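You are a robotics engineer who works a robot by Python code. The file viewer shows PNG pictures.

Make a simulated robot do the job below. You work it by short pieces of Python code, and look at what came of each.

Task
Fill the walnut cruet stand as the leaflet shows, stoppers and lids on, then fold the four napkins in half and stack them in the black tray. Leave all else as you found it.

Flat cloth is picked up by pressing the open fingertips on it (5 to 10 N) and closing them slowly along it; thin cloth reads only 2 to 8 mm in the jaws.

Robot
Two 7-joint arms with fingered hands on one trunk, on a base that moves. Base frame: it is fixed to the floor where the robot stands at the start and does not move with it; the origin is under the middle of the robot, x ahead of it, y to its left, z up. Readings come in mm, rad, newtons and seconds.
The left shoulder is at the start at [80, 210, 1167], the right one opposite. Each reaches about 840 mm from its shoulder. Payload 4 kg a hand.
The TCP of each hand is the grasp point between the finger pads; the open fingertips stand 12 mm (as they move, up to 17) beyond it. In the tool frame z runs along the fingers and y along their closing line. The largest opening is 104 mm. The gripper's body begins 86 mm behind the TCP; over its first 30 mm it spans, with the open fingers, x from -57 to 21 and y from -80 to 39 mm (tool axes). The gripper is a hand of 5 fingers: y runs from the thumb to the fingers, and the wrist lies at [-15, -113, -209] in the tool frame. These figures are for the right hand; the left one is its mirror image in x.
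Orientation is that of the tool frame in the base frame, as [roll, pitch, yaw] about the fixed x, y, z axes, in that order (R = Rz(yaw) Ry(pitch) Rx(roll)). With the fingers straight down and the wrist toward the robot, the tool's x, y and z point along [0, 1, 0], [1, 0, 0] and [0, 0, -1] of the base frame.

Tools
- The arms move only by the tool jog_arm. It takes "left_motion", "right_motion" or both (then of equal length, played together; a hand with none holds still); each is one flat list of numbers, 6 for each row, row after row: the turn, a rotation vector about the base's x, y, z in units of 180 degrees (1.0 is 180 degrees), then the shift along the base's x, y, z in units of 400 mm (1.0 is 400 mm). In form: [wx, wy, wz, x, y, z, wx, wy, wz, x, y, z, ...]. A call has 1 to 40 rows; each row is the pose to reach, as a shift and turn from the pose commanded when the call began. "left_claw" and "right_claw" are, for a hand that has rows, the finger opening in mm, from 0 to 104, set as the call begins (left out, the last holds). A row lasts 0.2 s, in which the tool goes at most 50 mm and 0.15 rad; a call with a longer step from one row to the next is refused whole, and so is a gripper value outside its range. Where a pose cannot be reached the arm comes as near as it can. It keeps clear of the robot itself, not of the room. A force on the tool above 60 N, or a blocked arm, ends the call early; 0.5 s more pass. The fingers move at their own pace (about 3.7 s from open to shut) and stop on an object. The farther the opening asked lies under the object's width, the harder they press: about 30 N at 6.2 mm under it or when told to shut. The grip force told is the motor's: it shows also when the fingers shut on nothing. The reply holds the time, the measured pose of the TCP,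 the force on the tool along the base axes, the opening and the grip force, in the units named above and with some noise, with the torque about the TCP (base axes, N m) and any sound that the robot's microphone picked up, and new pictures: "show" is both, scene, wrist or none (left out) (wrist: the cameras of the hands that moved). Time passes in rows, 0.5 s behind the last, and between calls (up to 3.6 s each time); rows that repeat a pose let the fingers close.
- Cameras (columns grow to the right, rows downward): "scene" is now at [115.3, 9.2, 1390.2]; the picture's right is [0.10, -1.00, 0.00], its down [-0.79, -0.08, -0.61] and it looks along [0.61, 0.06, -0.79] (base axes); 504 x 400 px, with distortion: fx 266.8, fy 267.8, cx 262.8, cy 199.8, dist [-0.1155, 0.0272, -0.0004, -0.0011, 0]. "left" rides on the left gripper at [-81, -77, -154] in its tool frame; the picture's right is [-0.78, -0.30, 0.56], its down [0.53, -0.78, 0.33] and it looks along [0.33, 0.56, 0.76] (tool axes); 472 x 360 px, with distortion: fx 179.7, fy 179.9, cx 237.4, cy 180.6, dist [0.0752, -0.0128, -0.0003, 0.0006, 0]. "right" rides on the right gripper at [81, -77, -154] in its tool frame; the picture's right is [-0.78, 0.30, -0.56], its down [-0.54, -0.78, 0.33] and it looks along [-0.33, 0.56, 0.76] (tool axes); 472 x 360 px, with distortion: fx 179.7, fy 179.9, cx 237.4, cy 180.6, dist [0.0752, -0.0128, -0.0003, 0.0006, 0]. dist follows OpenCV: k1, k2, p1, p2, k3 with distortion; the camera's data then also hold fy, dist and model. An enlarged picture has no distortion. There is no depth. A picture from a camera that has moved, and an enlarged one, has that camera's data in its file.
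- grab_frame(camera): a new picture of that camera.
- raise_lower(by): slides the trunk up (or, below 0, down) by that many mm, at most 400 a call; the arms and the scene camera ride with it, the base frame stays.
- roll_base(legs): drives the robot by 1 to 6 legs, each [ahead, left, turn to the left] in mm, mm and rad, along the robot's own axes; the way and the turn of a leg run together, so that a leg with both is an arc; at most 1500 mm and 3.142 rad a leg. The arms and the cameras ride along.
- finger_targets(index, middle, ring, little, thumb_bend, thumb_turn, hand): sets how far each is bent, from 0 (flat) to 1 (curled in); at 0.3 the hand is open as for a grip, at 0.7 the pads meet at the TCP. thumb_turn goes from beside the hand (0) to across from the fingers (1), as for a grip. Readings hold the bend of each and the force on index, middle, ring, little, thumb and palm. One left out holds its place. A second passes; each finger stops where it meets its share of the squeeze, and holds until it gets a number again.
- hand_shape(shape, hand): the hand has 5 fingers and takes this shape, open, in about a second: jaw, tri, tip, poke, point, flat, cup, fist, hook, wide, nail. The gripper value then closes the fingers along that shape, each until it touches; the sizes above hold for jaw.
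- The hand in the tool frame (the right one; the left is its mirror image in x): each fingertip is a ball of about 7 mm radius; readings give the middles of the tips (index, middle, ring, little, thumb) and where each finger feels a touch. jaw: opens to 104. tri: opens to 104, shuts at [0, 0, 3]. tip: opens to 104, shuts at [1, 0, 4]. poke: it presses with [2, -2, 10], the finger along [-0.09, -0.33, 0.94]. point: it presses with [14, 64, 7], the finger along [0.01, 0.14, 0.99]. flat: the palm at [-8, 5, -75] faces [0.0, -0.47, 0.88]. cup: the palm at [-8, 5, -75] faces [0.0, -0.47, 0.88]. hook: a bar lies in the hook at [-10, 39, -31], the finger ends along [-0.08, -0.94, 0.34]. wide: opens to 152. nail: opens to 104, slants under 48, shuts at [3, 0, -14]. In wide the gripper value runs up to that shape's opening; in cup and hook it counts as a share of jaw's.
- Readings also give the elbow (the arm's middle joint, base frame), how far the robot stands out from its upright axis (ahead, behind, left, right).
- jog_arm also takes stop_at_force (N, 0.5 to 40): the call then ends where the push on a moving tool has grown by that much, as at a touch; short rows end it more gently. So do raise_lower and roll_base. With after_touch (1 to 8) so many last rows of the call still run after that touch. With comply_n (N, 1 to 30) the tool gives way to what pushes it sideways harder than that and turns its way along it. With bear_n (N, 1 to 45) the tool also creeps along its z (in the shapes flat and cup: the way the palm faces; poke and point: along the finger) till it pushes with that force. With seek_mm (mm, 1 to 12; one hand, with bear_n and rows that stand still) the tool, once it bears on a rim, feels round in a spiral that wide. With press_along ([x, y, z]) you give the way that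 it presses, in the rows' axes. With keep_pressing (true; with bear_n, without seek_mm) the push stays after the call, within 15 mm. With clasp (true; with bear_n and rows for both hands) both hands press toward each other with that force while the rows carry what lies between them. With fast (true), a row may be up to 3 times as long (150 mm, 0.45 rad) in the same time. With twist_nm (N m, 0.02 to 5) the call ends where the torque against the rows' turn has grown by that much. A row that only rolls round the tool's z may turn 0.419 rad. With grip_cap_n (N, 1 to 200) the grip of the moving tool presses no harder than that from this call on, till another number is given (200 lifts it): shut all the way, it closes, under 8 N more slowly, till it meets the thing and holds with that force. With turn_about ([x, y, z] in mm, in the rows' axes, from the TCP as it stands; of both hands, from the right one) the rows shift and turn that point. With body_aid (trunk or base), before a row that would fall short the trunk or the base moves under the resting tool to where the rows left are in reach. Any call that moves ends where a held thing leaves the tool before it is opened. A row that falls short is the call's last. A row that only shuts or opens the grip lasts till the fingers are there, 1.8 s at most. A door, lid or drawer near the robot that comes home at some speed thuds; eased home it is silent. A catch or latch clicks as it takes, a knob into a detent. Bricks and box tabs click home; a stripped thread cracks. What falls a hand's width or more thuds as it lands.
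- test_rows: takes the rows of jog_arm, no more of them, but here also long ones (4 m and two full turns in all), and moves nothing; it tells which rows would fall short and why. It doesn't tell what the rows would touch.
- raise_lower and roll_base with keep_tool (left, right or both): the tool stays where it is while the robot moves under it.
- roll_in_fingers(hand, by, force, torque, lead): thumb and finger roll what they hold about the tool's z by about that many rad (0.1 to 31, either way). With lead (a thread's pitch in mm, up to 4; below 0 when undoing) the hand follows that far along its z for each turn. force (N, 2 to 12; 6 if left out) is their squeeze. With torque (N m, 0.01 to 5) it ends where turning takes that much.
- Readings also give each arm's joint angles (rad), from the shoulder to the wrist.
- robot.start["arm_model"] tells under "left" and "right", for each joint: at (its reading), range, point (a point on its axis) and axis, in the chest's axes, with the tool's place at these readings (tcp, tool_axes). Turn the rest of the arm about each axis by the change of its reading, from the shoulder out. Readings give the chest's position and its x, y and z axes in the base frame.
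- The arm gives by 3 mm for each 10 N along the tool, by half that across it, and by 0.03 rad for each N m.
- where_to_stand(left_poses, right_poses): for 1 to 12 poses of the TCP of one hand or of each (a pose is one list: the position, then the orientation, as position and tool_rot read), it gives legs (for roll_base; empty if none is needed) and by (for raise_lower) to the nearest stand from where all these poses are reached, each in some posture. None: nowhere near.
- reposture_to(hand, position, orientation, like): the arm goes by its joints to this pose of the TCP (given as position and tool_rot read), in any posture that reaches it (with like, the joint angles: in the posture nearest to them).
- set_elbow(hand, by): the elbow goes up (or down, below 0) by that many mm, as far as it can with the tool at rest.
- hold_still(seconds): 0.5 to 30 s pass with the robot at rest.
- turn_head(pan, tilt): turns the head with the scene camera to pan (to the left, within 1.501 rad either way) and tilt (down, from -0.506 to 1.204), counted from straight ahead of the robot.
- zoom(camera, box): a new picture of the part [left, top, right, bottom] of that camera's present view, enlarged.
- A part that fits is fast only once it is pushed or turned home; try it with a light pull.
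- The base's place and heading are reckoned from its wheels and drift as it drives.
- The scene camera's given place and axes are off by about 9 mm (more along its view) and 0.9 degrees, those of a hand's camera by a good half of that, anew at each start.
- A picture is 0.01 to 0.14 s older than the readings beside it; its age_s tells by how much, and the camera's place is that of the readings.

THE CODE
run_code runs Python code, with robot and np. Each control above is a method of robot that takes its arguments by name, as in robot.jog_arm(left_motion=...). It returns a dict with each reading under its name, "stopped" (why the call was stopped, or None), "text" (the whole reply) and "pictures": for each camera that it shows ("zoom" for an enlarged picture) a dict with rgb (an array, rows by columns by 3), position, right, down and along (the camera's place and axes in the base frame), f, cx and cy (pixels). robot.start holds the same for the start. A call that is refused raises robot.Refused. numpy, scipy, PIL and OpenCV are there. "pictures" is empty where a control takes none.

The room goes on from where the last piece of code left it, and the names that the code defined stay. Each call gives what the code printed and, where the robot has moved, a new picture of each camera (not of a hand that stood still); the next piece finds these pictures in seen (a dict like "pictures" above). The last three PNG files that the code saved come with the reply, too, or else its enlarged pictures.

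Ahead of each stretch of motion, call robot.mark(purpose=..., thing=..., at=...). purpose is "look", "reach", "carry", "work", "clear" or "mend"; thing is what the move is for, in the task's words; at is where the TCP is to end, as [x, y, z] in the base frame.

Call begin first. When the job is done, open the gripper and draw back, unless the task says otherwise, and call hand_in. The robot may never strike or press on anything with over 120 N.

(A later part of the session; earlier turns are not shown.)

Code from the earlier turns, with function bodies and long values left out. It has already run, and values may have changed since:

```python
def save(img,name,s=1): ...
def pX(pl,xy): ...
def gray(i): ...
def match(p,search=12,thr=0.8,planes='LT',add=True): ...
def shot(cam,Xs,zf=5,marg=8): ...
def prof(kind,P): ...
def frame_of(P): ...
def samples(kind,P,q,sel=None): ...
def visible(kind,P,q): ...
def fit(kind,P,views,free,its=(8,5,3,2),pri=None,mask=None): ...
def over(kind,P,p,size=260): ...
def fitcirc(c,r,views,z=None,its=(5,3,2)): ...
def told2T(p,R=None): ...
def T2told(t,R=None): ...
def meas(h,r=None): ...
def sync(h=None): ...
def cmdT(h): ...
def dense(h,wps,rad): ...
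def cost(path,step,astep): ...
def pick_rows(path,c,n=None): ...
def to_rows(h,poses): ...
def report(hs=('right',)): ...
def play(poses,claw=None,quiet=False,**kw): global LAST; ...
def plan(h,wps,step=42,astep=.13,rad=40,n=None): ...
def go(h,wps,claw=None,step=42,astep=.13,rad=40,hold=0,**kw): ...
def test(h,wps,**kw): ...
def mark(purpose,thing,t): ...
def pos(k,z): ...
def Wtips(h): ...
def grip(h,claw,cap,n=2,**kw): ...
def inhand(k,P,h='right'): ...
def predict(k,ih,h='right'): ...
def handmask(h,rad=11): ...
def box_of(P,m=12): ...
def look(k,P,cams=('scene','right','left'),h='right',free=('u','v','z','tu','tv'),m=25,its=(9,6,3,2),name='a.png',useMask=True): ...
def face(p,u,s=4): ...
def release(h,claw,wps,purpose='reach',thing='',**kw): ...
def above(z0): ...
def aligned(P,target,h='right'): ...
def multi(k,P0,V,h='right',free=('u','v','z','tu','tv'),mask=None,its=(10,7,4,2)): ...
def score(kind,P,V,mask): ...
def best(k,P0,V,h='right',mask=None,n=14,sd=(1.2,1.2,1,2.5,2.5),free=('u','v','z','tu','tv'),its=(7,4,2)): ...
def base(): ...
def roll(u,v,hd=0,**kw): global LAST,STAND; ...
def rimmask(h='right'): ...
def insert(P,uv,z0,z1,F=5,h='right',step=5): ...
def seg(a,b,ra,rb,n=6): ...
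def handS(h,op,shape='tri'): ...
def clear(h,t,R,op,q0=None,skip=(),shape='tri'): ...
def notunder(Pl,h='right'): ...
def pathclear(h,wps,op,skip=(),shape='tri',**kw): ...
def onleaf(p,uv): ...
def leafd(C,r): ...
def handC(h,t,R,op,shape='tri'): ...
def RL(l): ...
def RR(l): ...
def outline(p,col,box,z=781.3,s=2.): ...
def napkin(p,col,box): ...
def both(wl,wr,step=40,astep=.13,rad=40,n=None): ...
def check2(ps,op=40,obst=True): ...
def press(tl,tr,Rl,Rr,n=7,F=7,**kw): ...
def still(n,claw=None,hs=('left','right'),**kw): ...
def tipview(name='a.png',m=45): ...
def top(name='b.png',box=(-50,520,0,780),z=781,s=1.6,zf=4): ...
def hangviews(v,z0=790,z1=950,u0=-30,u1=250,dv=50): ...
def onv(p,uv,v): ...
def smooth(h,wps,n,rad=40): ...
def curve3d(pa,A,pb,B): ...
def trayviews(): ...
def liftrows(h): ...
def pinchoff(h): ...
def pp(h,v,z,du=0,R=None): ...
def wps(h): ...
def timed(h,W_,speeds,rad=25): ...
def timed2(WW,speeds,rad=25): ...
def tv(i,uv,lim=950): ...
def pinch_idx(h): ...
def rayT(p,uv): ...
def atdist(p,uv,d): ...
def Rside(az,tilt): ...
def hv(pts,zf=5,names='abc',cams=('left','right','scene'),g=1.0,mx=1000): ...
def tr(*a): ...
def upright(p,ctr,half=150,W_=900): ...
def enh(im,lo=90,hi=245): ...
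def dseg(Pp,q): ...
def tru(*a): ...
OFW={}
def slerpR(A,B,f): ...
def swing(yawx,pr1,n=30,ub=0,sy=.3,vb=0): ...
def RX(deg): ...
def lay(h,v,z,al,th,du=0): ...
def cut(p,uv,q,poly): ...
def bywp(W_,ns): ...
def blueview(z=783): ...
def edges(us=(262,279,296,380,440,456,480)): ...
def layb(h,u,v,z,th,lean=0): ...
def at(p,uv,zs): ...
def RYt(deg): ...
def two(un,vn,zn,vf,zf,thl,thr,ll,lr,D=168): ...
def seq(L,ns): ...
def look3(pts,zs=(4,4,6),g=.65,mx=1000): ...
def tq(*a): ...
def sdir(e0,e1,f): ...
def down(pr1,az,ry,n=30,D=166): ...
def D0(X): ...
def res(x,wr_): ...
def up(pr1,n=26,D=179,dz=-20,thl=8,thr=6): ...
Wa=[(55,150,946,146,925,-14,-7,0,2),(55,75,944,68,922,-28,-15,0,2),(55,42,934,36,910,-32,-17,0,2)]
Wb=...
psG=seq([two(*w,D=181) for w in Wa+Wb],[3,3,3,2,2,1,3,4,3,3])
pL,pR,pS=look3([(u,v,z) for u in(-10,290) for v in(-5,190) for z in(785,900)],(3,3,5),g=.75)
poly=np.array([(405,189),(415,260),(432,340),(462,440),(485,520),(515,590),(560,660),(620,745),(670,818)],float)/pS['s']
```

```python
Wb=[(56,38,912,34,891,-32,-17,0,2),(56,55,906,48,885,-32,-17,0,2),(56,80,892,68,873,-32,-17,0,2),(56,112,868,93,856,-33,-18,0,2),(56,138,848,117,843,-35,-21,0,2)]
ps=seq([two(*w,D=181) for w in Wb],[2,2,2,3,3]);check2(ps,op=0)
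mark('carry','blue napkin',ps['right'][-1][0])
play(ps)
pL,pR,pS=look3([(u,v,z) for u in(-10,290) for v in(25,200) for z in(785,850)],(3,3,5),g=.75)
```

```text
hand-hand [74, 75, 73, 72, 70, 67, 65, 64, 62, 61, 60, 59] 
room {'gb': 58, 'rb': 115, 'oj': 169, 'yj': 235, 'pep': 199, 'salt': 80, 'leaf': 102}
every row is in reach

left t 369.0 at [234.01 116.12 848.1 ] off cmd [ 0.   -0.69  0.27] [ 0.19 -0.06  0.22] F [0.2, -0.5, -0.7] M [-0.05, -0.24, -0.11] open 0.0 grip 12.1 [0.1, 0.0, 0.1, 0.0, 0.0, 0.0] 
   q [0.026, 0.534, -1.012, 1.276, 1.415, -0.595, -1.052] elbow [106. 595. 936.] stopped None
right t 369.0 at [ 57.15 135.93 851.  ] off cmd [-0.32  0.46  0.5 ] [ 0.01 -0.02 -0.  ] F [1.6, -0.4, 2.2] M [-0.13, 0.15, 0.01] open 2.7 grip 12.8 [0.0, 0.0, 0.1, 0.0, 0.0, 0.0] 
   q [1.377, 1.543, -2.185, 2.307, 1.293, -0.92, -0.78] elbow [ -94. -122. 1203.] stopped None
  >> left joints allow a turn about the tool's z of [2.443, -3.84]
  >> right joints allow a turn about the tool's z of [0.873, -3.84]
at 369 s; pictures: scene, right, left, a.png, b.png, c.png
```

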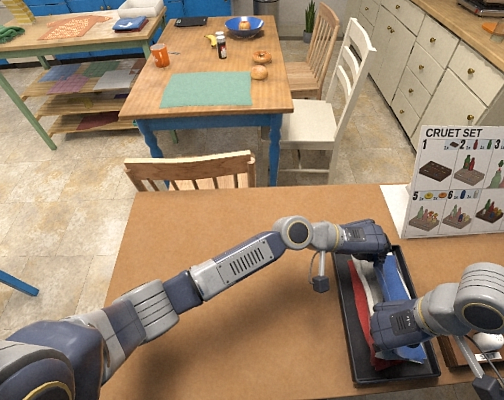

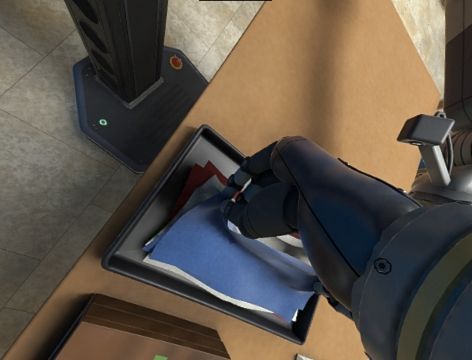

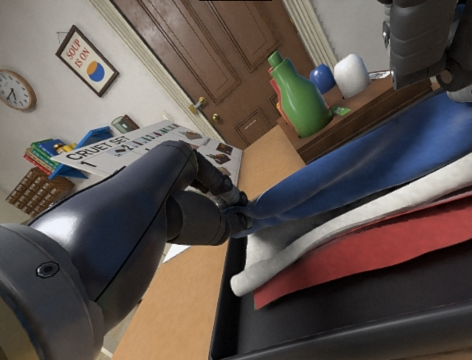

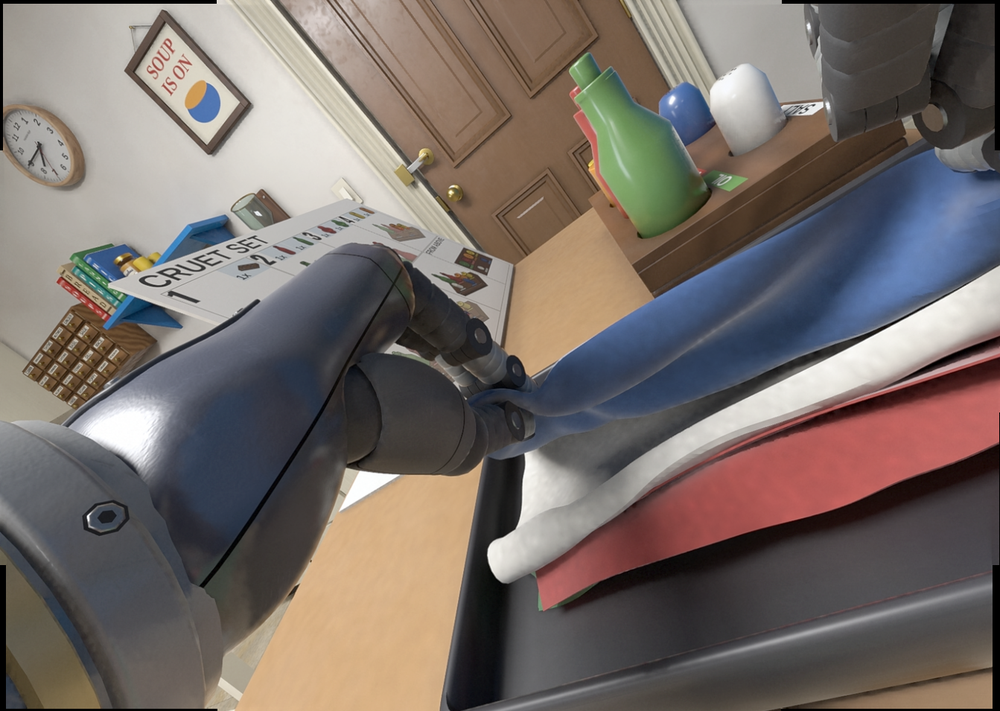

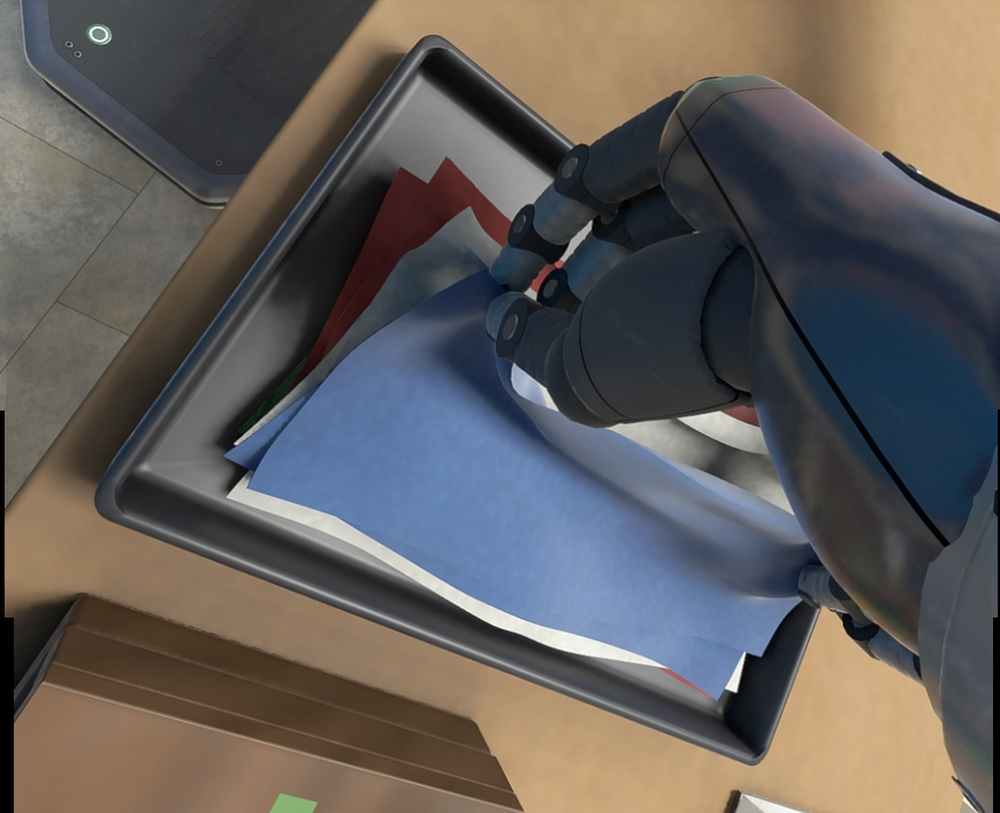

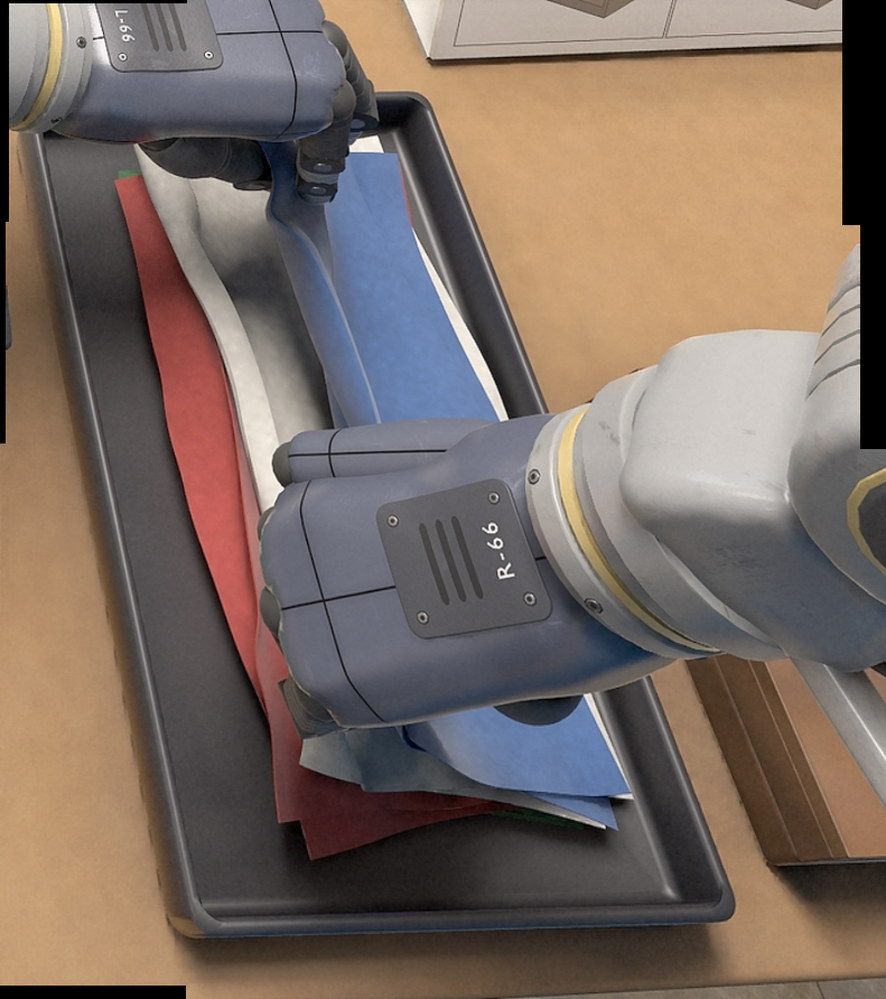

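```python
print('far bottom',tq((pR,(716,700)),(pS,(397,154))),'far top',at(pR,(761,655),(805,815,825)))
print('near top',tq((pR,(248,488)),(pS,(624,795))),'near bottom',tq((pR,(223,456)),(pS,(617,831))))
print(meas('left')[0]+meas('left')[1]@OFW['left'],meas('right')[0]+meas('right')[1]@OFW['right'])
poly=np.array([(138,148),(170,230),(200,290),(228,370),(245,450),(262,510)],float)/pS['s']
for uv in[(490,548),(560,505),(640,460),(760,395),(860,345)]:
    e,X=cut(pL,np.array(uv)/pL['s'],pS,poly+[18/pS['s'],0]);print(uv,round(e,1),X.round())
```

```text
far bottom (array([263.1,  43.9, 792. ]), [0.3, 0.3]) far top [[264.0, 72.0, 805.0], [250.0, 74.0, 815.0], [237.0, 76.0, 825.0]]
near top (array([ 22.7,  51.3, 799.6]), [1.2, 1.2]) near bottom (array([ 12.4,  54.4, 791.8]), [0.5, 0.5])
[235.72 116.33 843.27] [ 55.68 138.46 848.5 ]
(490, 548) 3.4 [256. 164. 824.]
(560, 505) 0.2 [222. 160. 825.]
(640, 460) 0.1 [190. 151. 820.]
(760, 395) 0.3 [145. 152. 824.]
(860, 345) 0.1 [116. 154. 826.]
at 369 s; pictures: none, as the robot has not moved
```

```python
ps=seq([two(*w,D=182) for w in[(56,146,841,111,836,-36,-23,0,2),(56,152,833,108,827,-37,-25,0,2)]],[2,3]);check2(ps,op=0)
play(ps)
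pL,pR,pS=look3([(u,v,z) for u in(-10,290) for v in(25,200) for z in(785,840)],(3,3,5),g=.75)
```

```text
hand-hand [52, 45, 42, 39, 36] 
room {'gb': 139, 'rb': 180, 'oj': 241, 'yj': 274, 'pep': 224, 'salt': 172, 'leaf': 116}
every row is in reach

left t 370.6 at [230.36 108.22 831.  ] off cmd [-0.44  0.23 -0.84] [ 0.41 -0.17  0.28] F [0.3, -0.4, -1.7] M [-0.22, -0.06, -0.09] open 0.0 grip 12.0 [0.1, 0.0, 0.1, 0.0, 0.1, 0.0] 
   q [-0.023, 0.506, -0.974, 1.204, 1.531, -0.559, -1.215] elbow [ 98. 590. 932.] stopped None
right t 370.6 at [ 57.99 149.38 835.6 ] off cmd [ 0.51 -0.28 -0.07] [-0.12  0.21 -0.02] F [0.2, 0.4, 0.4] M [-0.1, 0.04, -0.09] open 2.6 grip 12.9 [0.0, 0.0, 0.0, 0.0, 0.0, 0.1] 
   q [1.253, 1.45, -2.229, 2.306, 1.098, -0.998, -0.564] elbow [ -57. -119. 1175.] stopped None
  >> left joints allow a turn about the tool's z of [2.443, -0.175]
  >> right joints allow a turn about the tool's z of [0.698, -3.84]
at 371 s; pictures: scene, right, left, a.png, b.png, c.png
```

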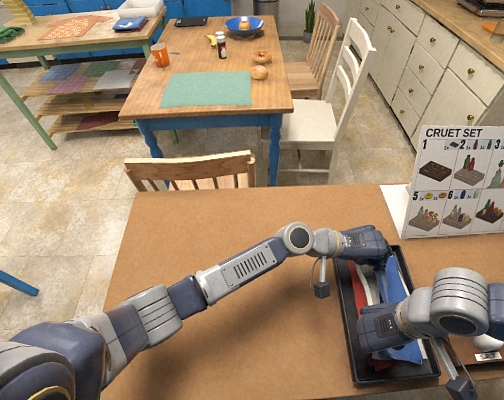

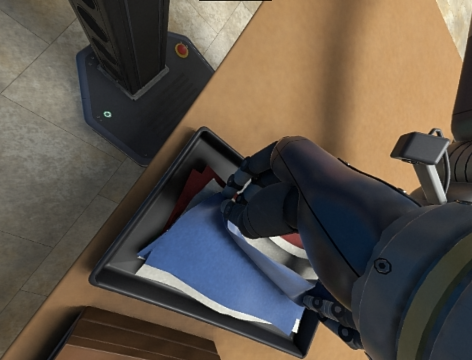

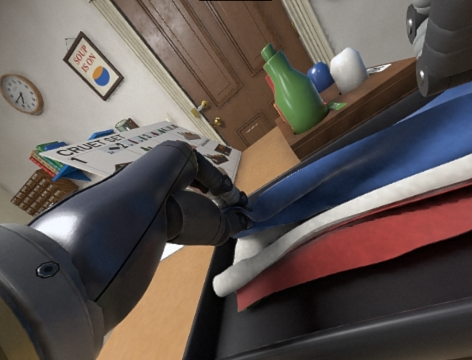

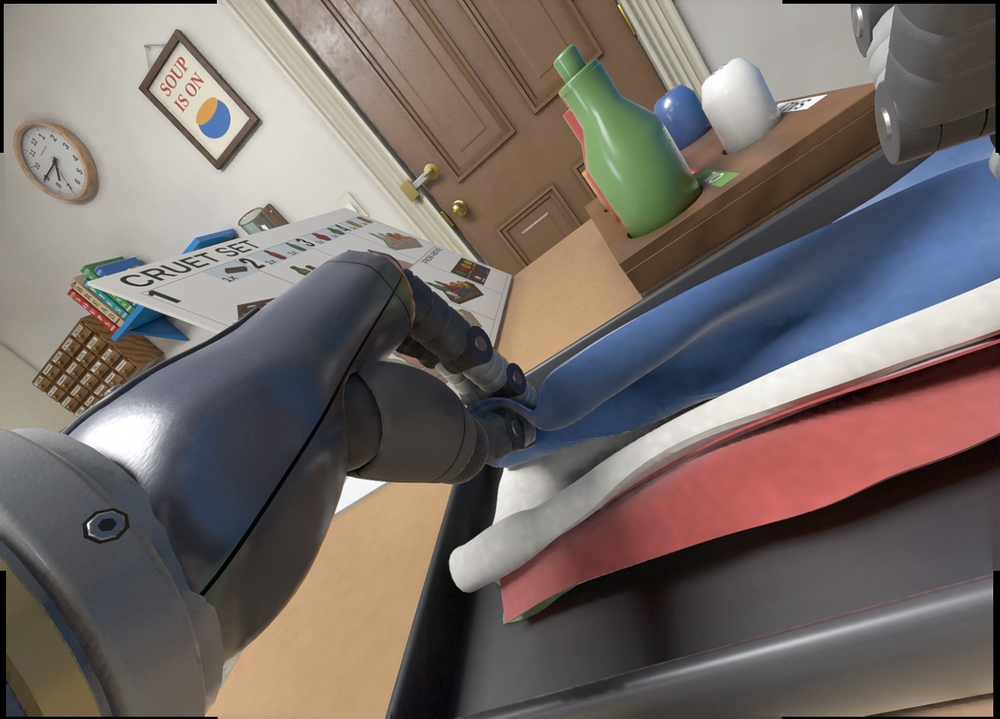

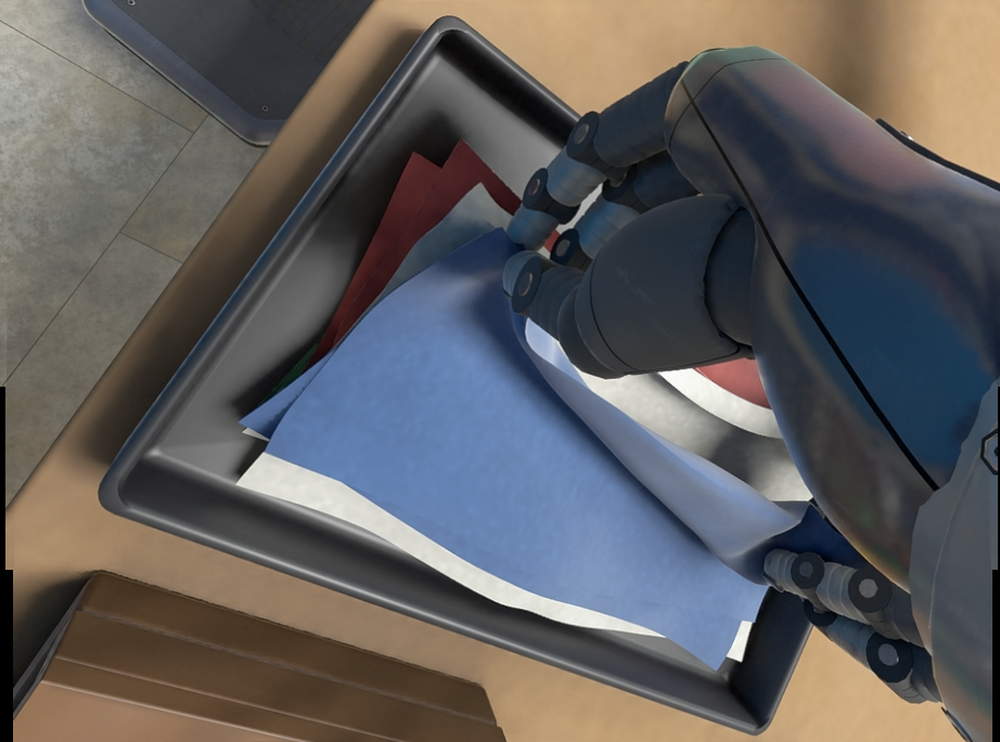

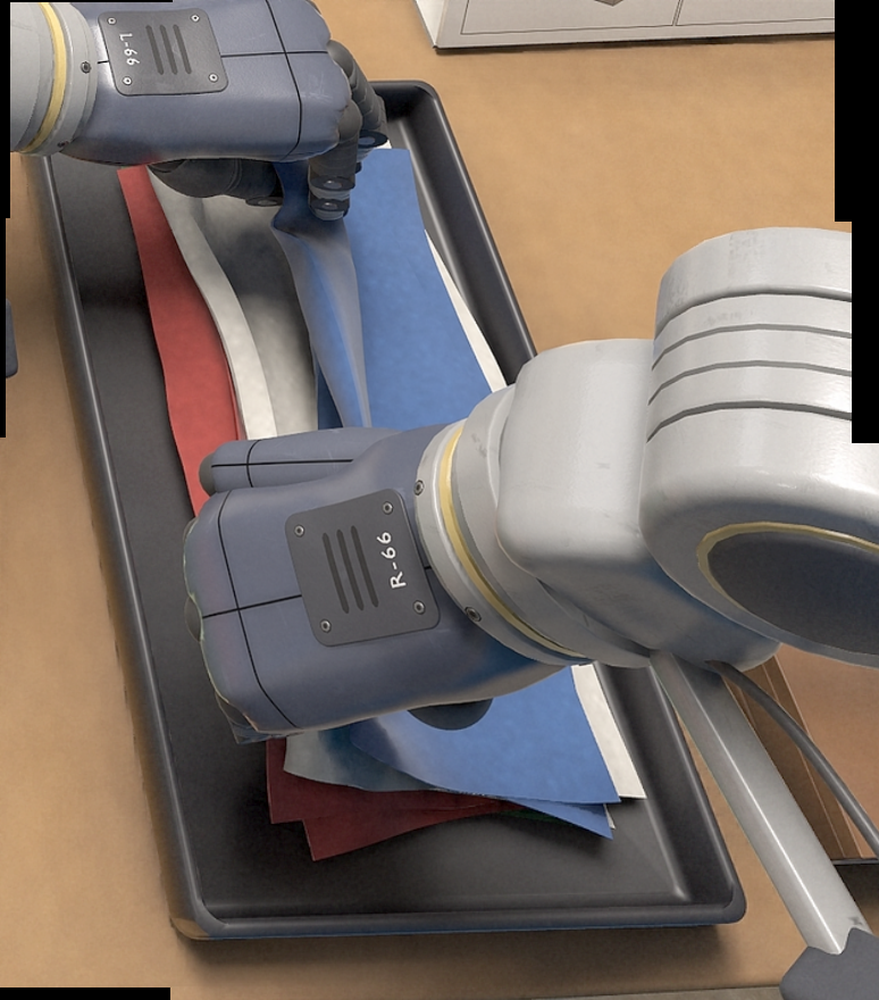

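```python
print('far bottom',tq((pR,(716,670)),(pS,(407,149))),'far top',at(pR,(753,622),(798,803,808,813)))
print('near top',tq((pR,(265,453)),(pS,(619,802))),'near bottom',tq((pR,(240,421)),(pS,(612,838))))
p1_=shot('right',[(u,v,z) for u in(170,285) for v in(35,165) for z in(790,840)],6,3);U_1=upright(p1_,(235,90,810),60);save(255*(U_1[0]/255.)**.8,'b.png')
p4_=shot('left',[(u,v,z) for u in(150,290) for v in(60,175) for z in(795,850)],6,3);U_4=upright(p4_,(220,115,820),60);save(255*(U_4[0]/255.)**.6,'a.png')
p3_=shot('scene',[(u,v,z) for u in(130,290) for v in(30,175) for z in(790,840)],6,3);U_3=upright(p3_,(215,100,812),70);save(255*(U_3[0]/255.)**.8,'c.png')
```

```text
far bottom (array([260.8,  42.4, 791.2]), [0.5, 0.5]) far top [[261.0, 70.0, 798.0], [255.0, 72.0, 803.0], [248.0, 73.0, 808.0], [241.0, 75.0, 813.0]]
near top (array([ 19.4,  62.3, 809.2]), [0.9, 0.9]) near bottom (array([  9.9,  63.1, 797.4]), [0.4, 0.4])
at 371 s; pictures: b.png, a.png, c.png
```

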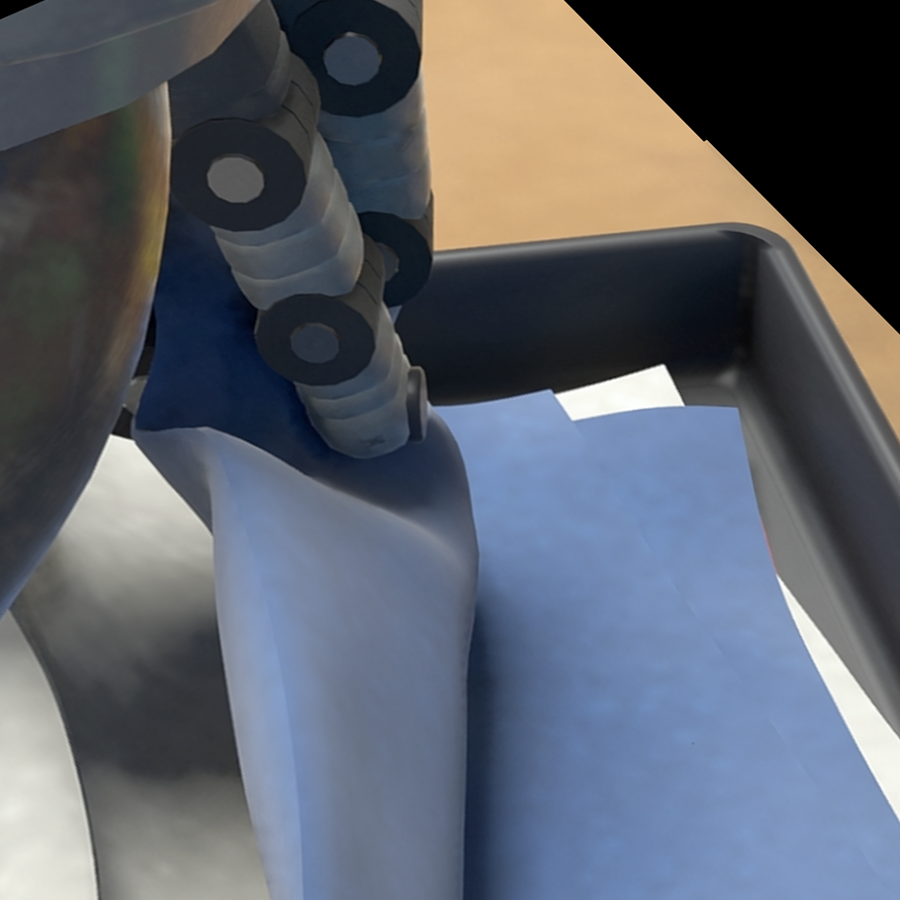

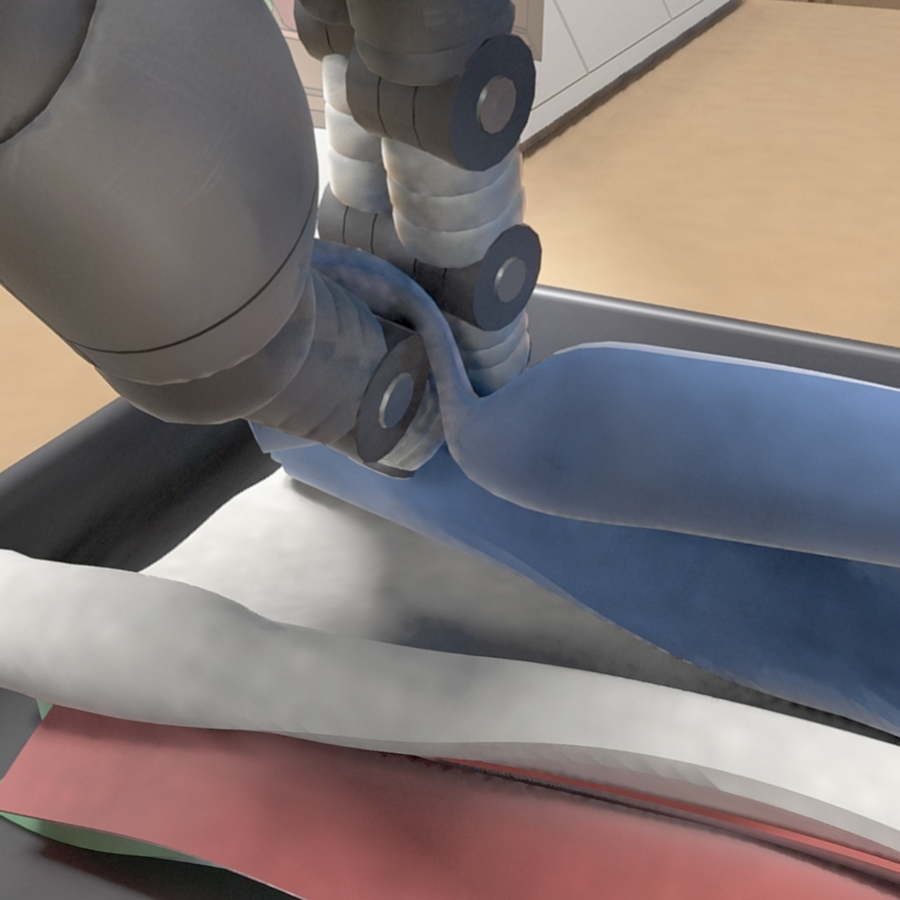

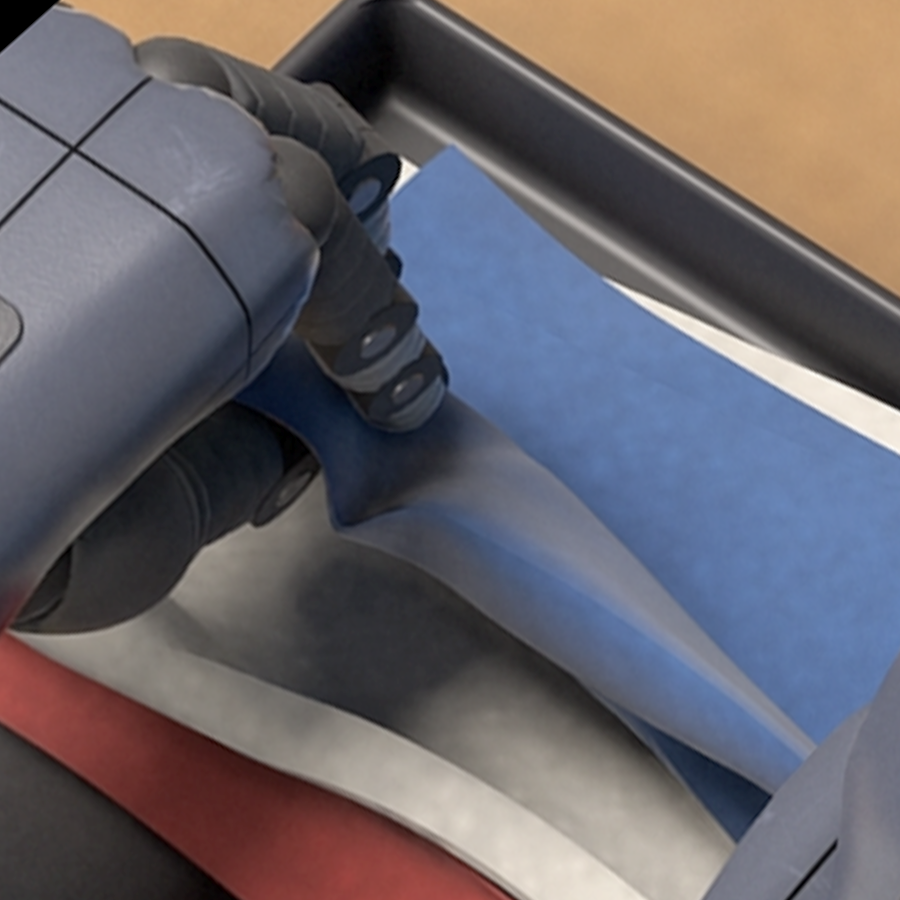

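```python
ps=seq([two(*w,D=182) for w in[(56,152,834,122,833,-38,-25,0,2),(56,152,834,136,836,-40,-25,0,2)]],[2,3]);check2(ps,op=0)
play(ps)
pL,pR,pS=look3([(u,v,z) for u in(-10,290) for v in(25,200) for z in(785,840)],(3,3,5),g=.75)
```

```text
hand-hand [43, 50, 55, 60, 65] 
room {'gb': 144, 'rb': 180, 'oj': 241, 'yj': 274, 'pep': 225, 'salt': 184, 'leaf': 122}
every row is in reach

left t 372.2 at [235.74 136.11 841.  ] off cmd [ 0.16 -0.12  0.17] [ 0.38 -0.4   0.28] F [2.2, -1.1, -1.0] M [-0.07, -0.2, -0.42] open 0.0 grip 11.9 [0.0, 0.1, 0.0, 0.1, 0.0, 0.0] 
   q [0.099, 0.436, -0.97, 1.281, 1.574, -0.641, -1.311] elbow [ 79. 607. 921.] stopped None
right t 372.2 at [ 57.32 149.6  837.  ] off cmd [-0.16 -0.06  0.33] [-0.    0.21 -0.02] F [0.4, -0.4, -0.4] M [0.01, 0.03, -0.23] open 2.6 grip 13.0 [0.1, 0.1, 0.1, 0.1, 0.0, 0.0] 
   q [1.257, 1.457, -2.22, 2.313, 1.108, -1.002, -0.564] elbow [ -58. -119. 1176.] stopped None
  >> left joints allow a turn about the tool's z of [2.618, -0.349]
  >> right joints allow a turn about the tool's z of [0.698, -3.84]
at 372 s; pictures: scene, left, a.png, b.png, c.png
```

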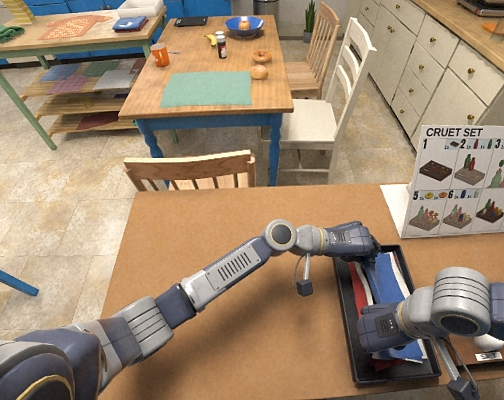

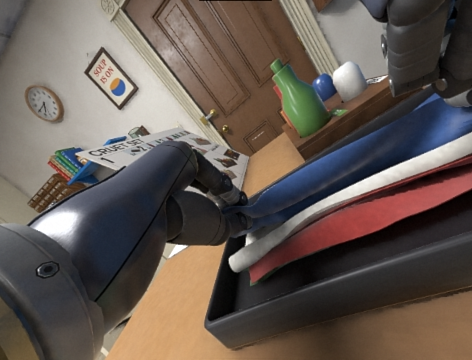

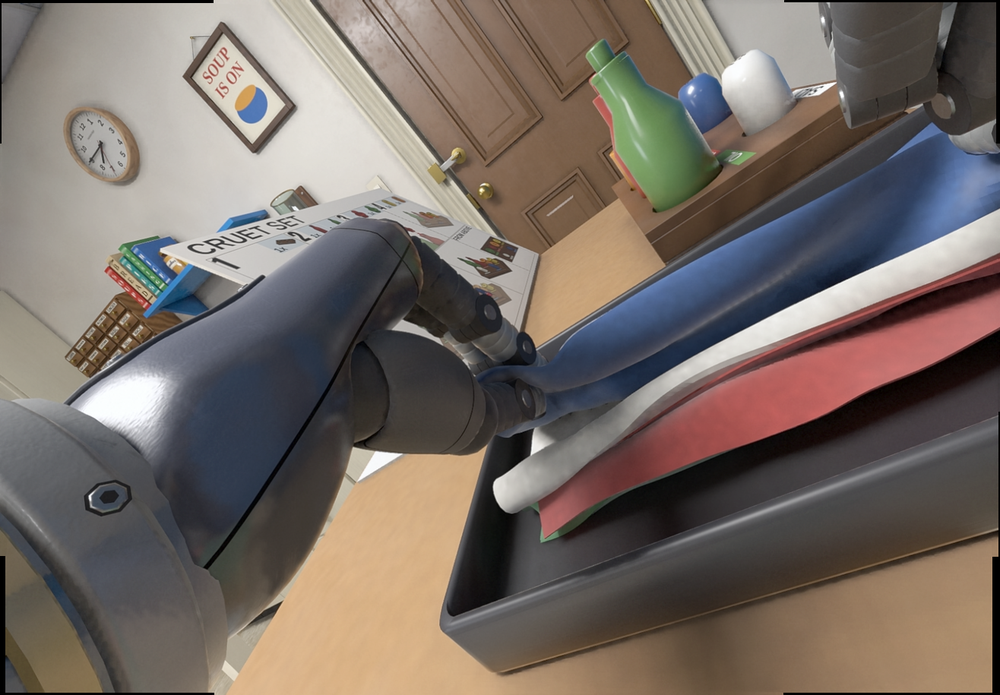

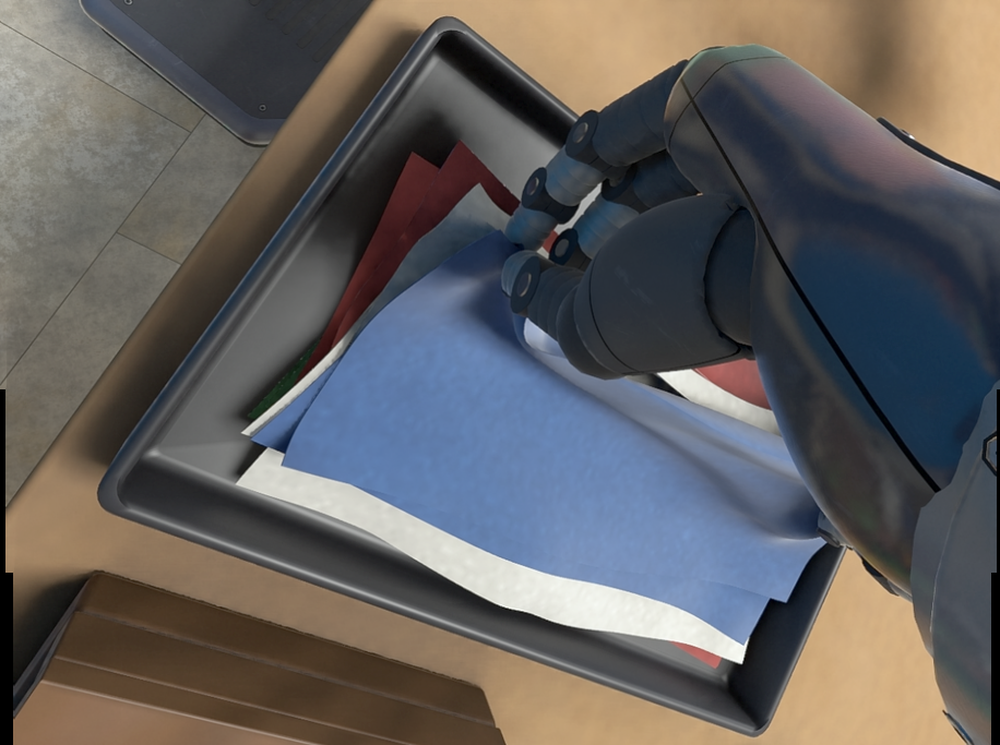

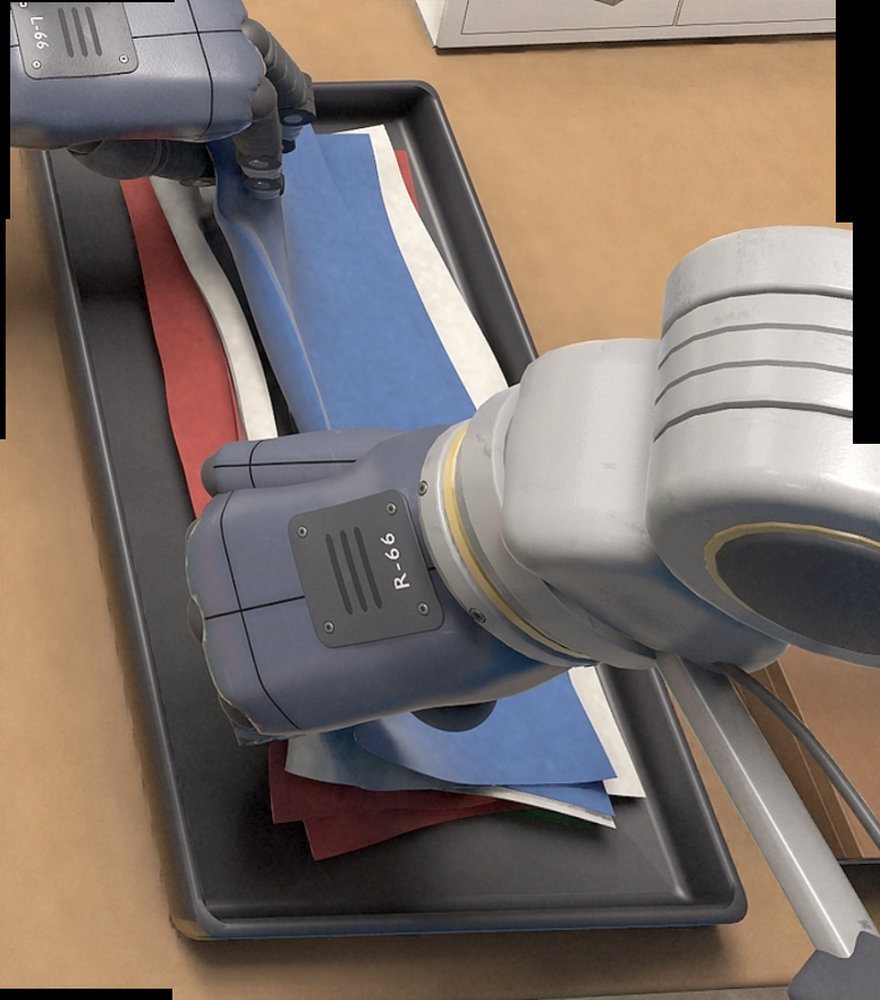

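```python
print('far bottom',tq((pR,(744,644)),(pS,(369,134))),'far top',at(pR,(786,602),(803,808,813,818)))
print('near top',tq((pR,(283,464)),(pS,(616,778))),'near bottom',tq((pR,(250,438)),(pS,(614,818))))
p1_=shot('right',[(u,v,z) for u in(170,285) for v in(35,165) for z in(790,840)],6,3);U_1=upright(p1_,(240,95,810),55);save(255*(U_1[0]/255.)**.9,'b.png')
p3_=shot('scene',[(u,v,z) for u in(150,290) for v in(30,175) for z in(790,840)],6,3);U_3=upright(p3_,(235,100,812),55);save(enh(U_3[0],30,200),'c.png')
print(meas('left')[0]+meas('left')[1]@OFW['left'])
```

```text
far bottom (array([266.8,  59.1, 794.7]), [0.2, 0.2]) far top [[270.0, 86.0, 803.0], [263.0, 88.0, 808.0], [256.0, 89.0, 813.0], [249.0, 90.0, 818.0]]
near top (array([ 25.9,  62.4, 811.8]), [0.7, 0.7]) near bottom (array([ 15.8,  59.6, 796.6]), [0.7, 0.7])
[237.48 135.92 836.18]
at 372 s; pictures: b.png, c.png
```

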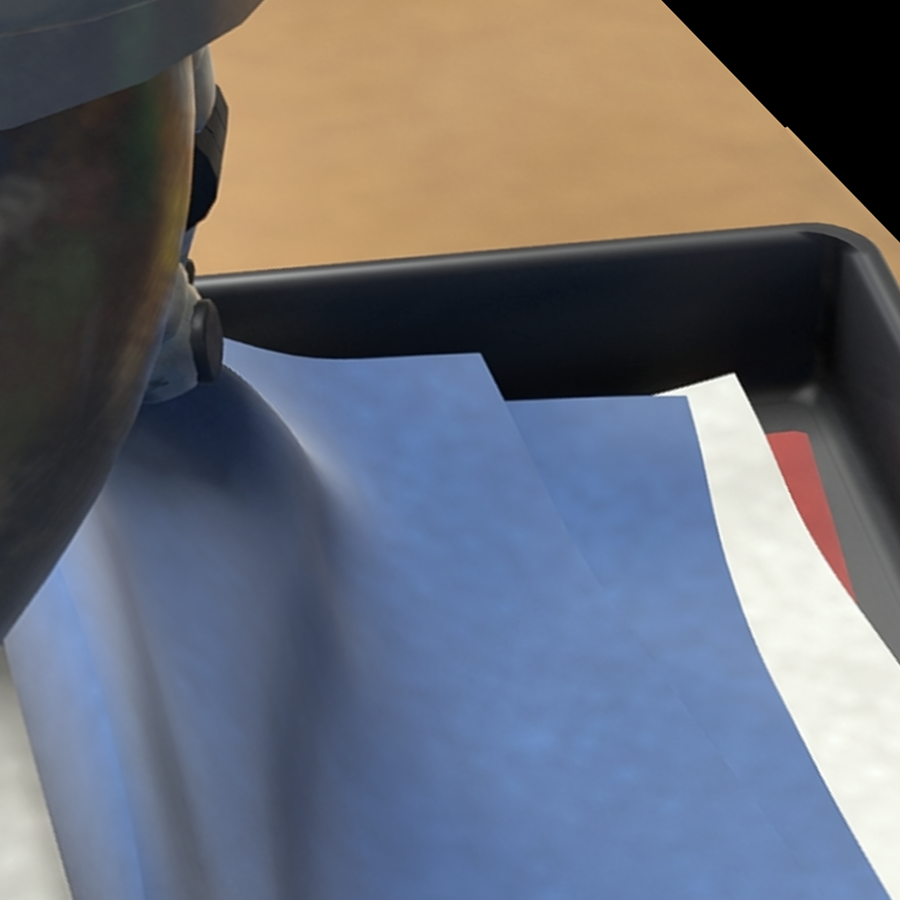

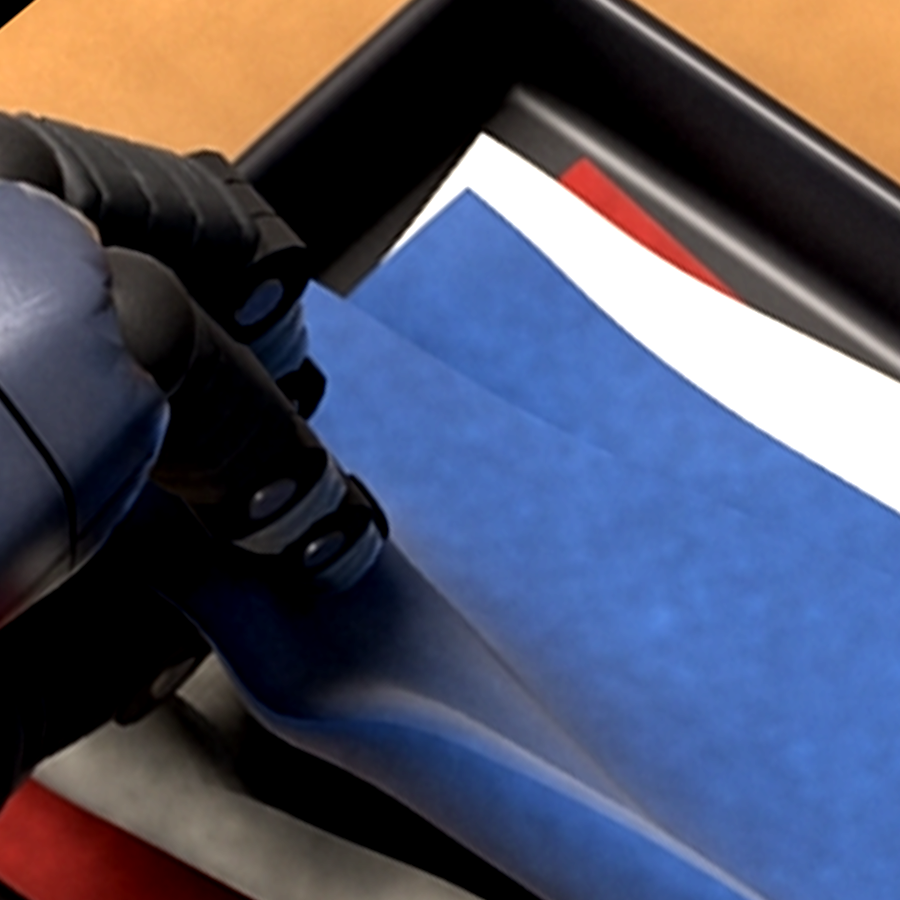

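```python
Wt=[(56,132,858,112,846,-32,-22,0,2),(56,100,890,82,860,-24,-19,-3,0),(56,72,911,60,868,-18,-17,-6,-3),(56,60,917,52,869,-16,-17,-7,-4)]
ps=seq([two(*w,D=181) for w in Wt],[3,3,3,2]);check2(ps,op=0)
mark('mend','blue napkin',ps['left'][-1][0])
play(ps)
pL,pR,pS=look3([(u,v,z) for u in(-10,290) for v in(20,170) for z in(785,890)],(3,3,5),g=.75)
```

```text
hand-hand [61, 58, 54, 53, 52, 51, 51, 50, 50, 50, 50] 
room {'gb': 76, 'rb': 135, 'oj': 191, 'yj': 257, 'pep': 222, 'salt': 102, 'leaf': 88}
every row is in reach

left t 374.9 at [228.23  49.56 873.1 ] off cmd [-0.89 -0.74 -0.58] [-0.2  -0.3   0.18] F [0.9, 0.3, -0.6] M [-0.07, 0.11, -0.18] open 0.0 grip 12.0 [0.1, 0.0, 0.0, 0.0, 0.0, 0.1] 
   q [-0.314, 0.949, -1.023, 0.991, 1.271, -0.784, -0.504] elbow [ 183.  506. 1015.] stopped None
right t 374.9 at [ 58.1   56.89 919.1 ] off cmd [ 0.48 -0.37 -0.06] [-0.01  0.01  0.05] F [-0.3, 1.7, 1.1] M [-0.33, -0.04, 0.13] open 2.7 grip 13.1 [0.0, 0.0, 0.0, 0.1, 0.0, 0.0] 
   q [1.62, 1.758, -1.892, 2.149, 1.934, -1.154, -1.323] elbow [-169. -107. 1260.] stopped None
  >> left joints allow a turn about the tool's z of [0.873, -2.269]
  >> right joints allow a turn about the tool's z of [0.349, -3.316]
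at 375 s; pictures: scene, right, left, a.png, b.png, c.png
```

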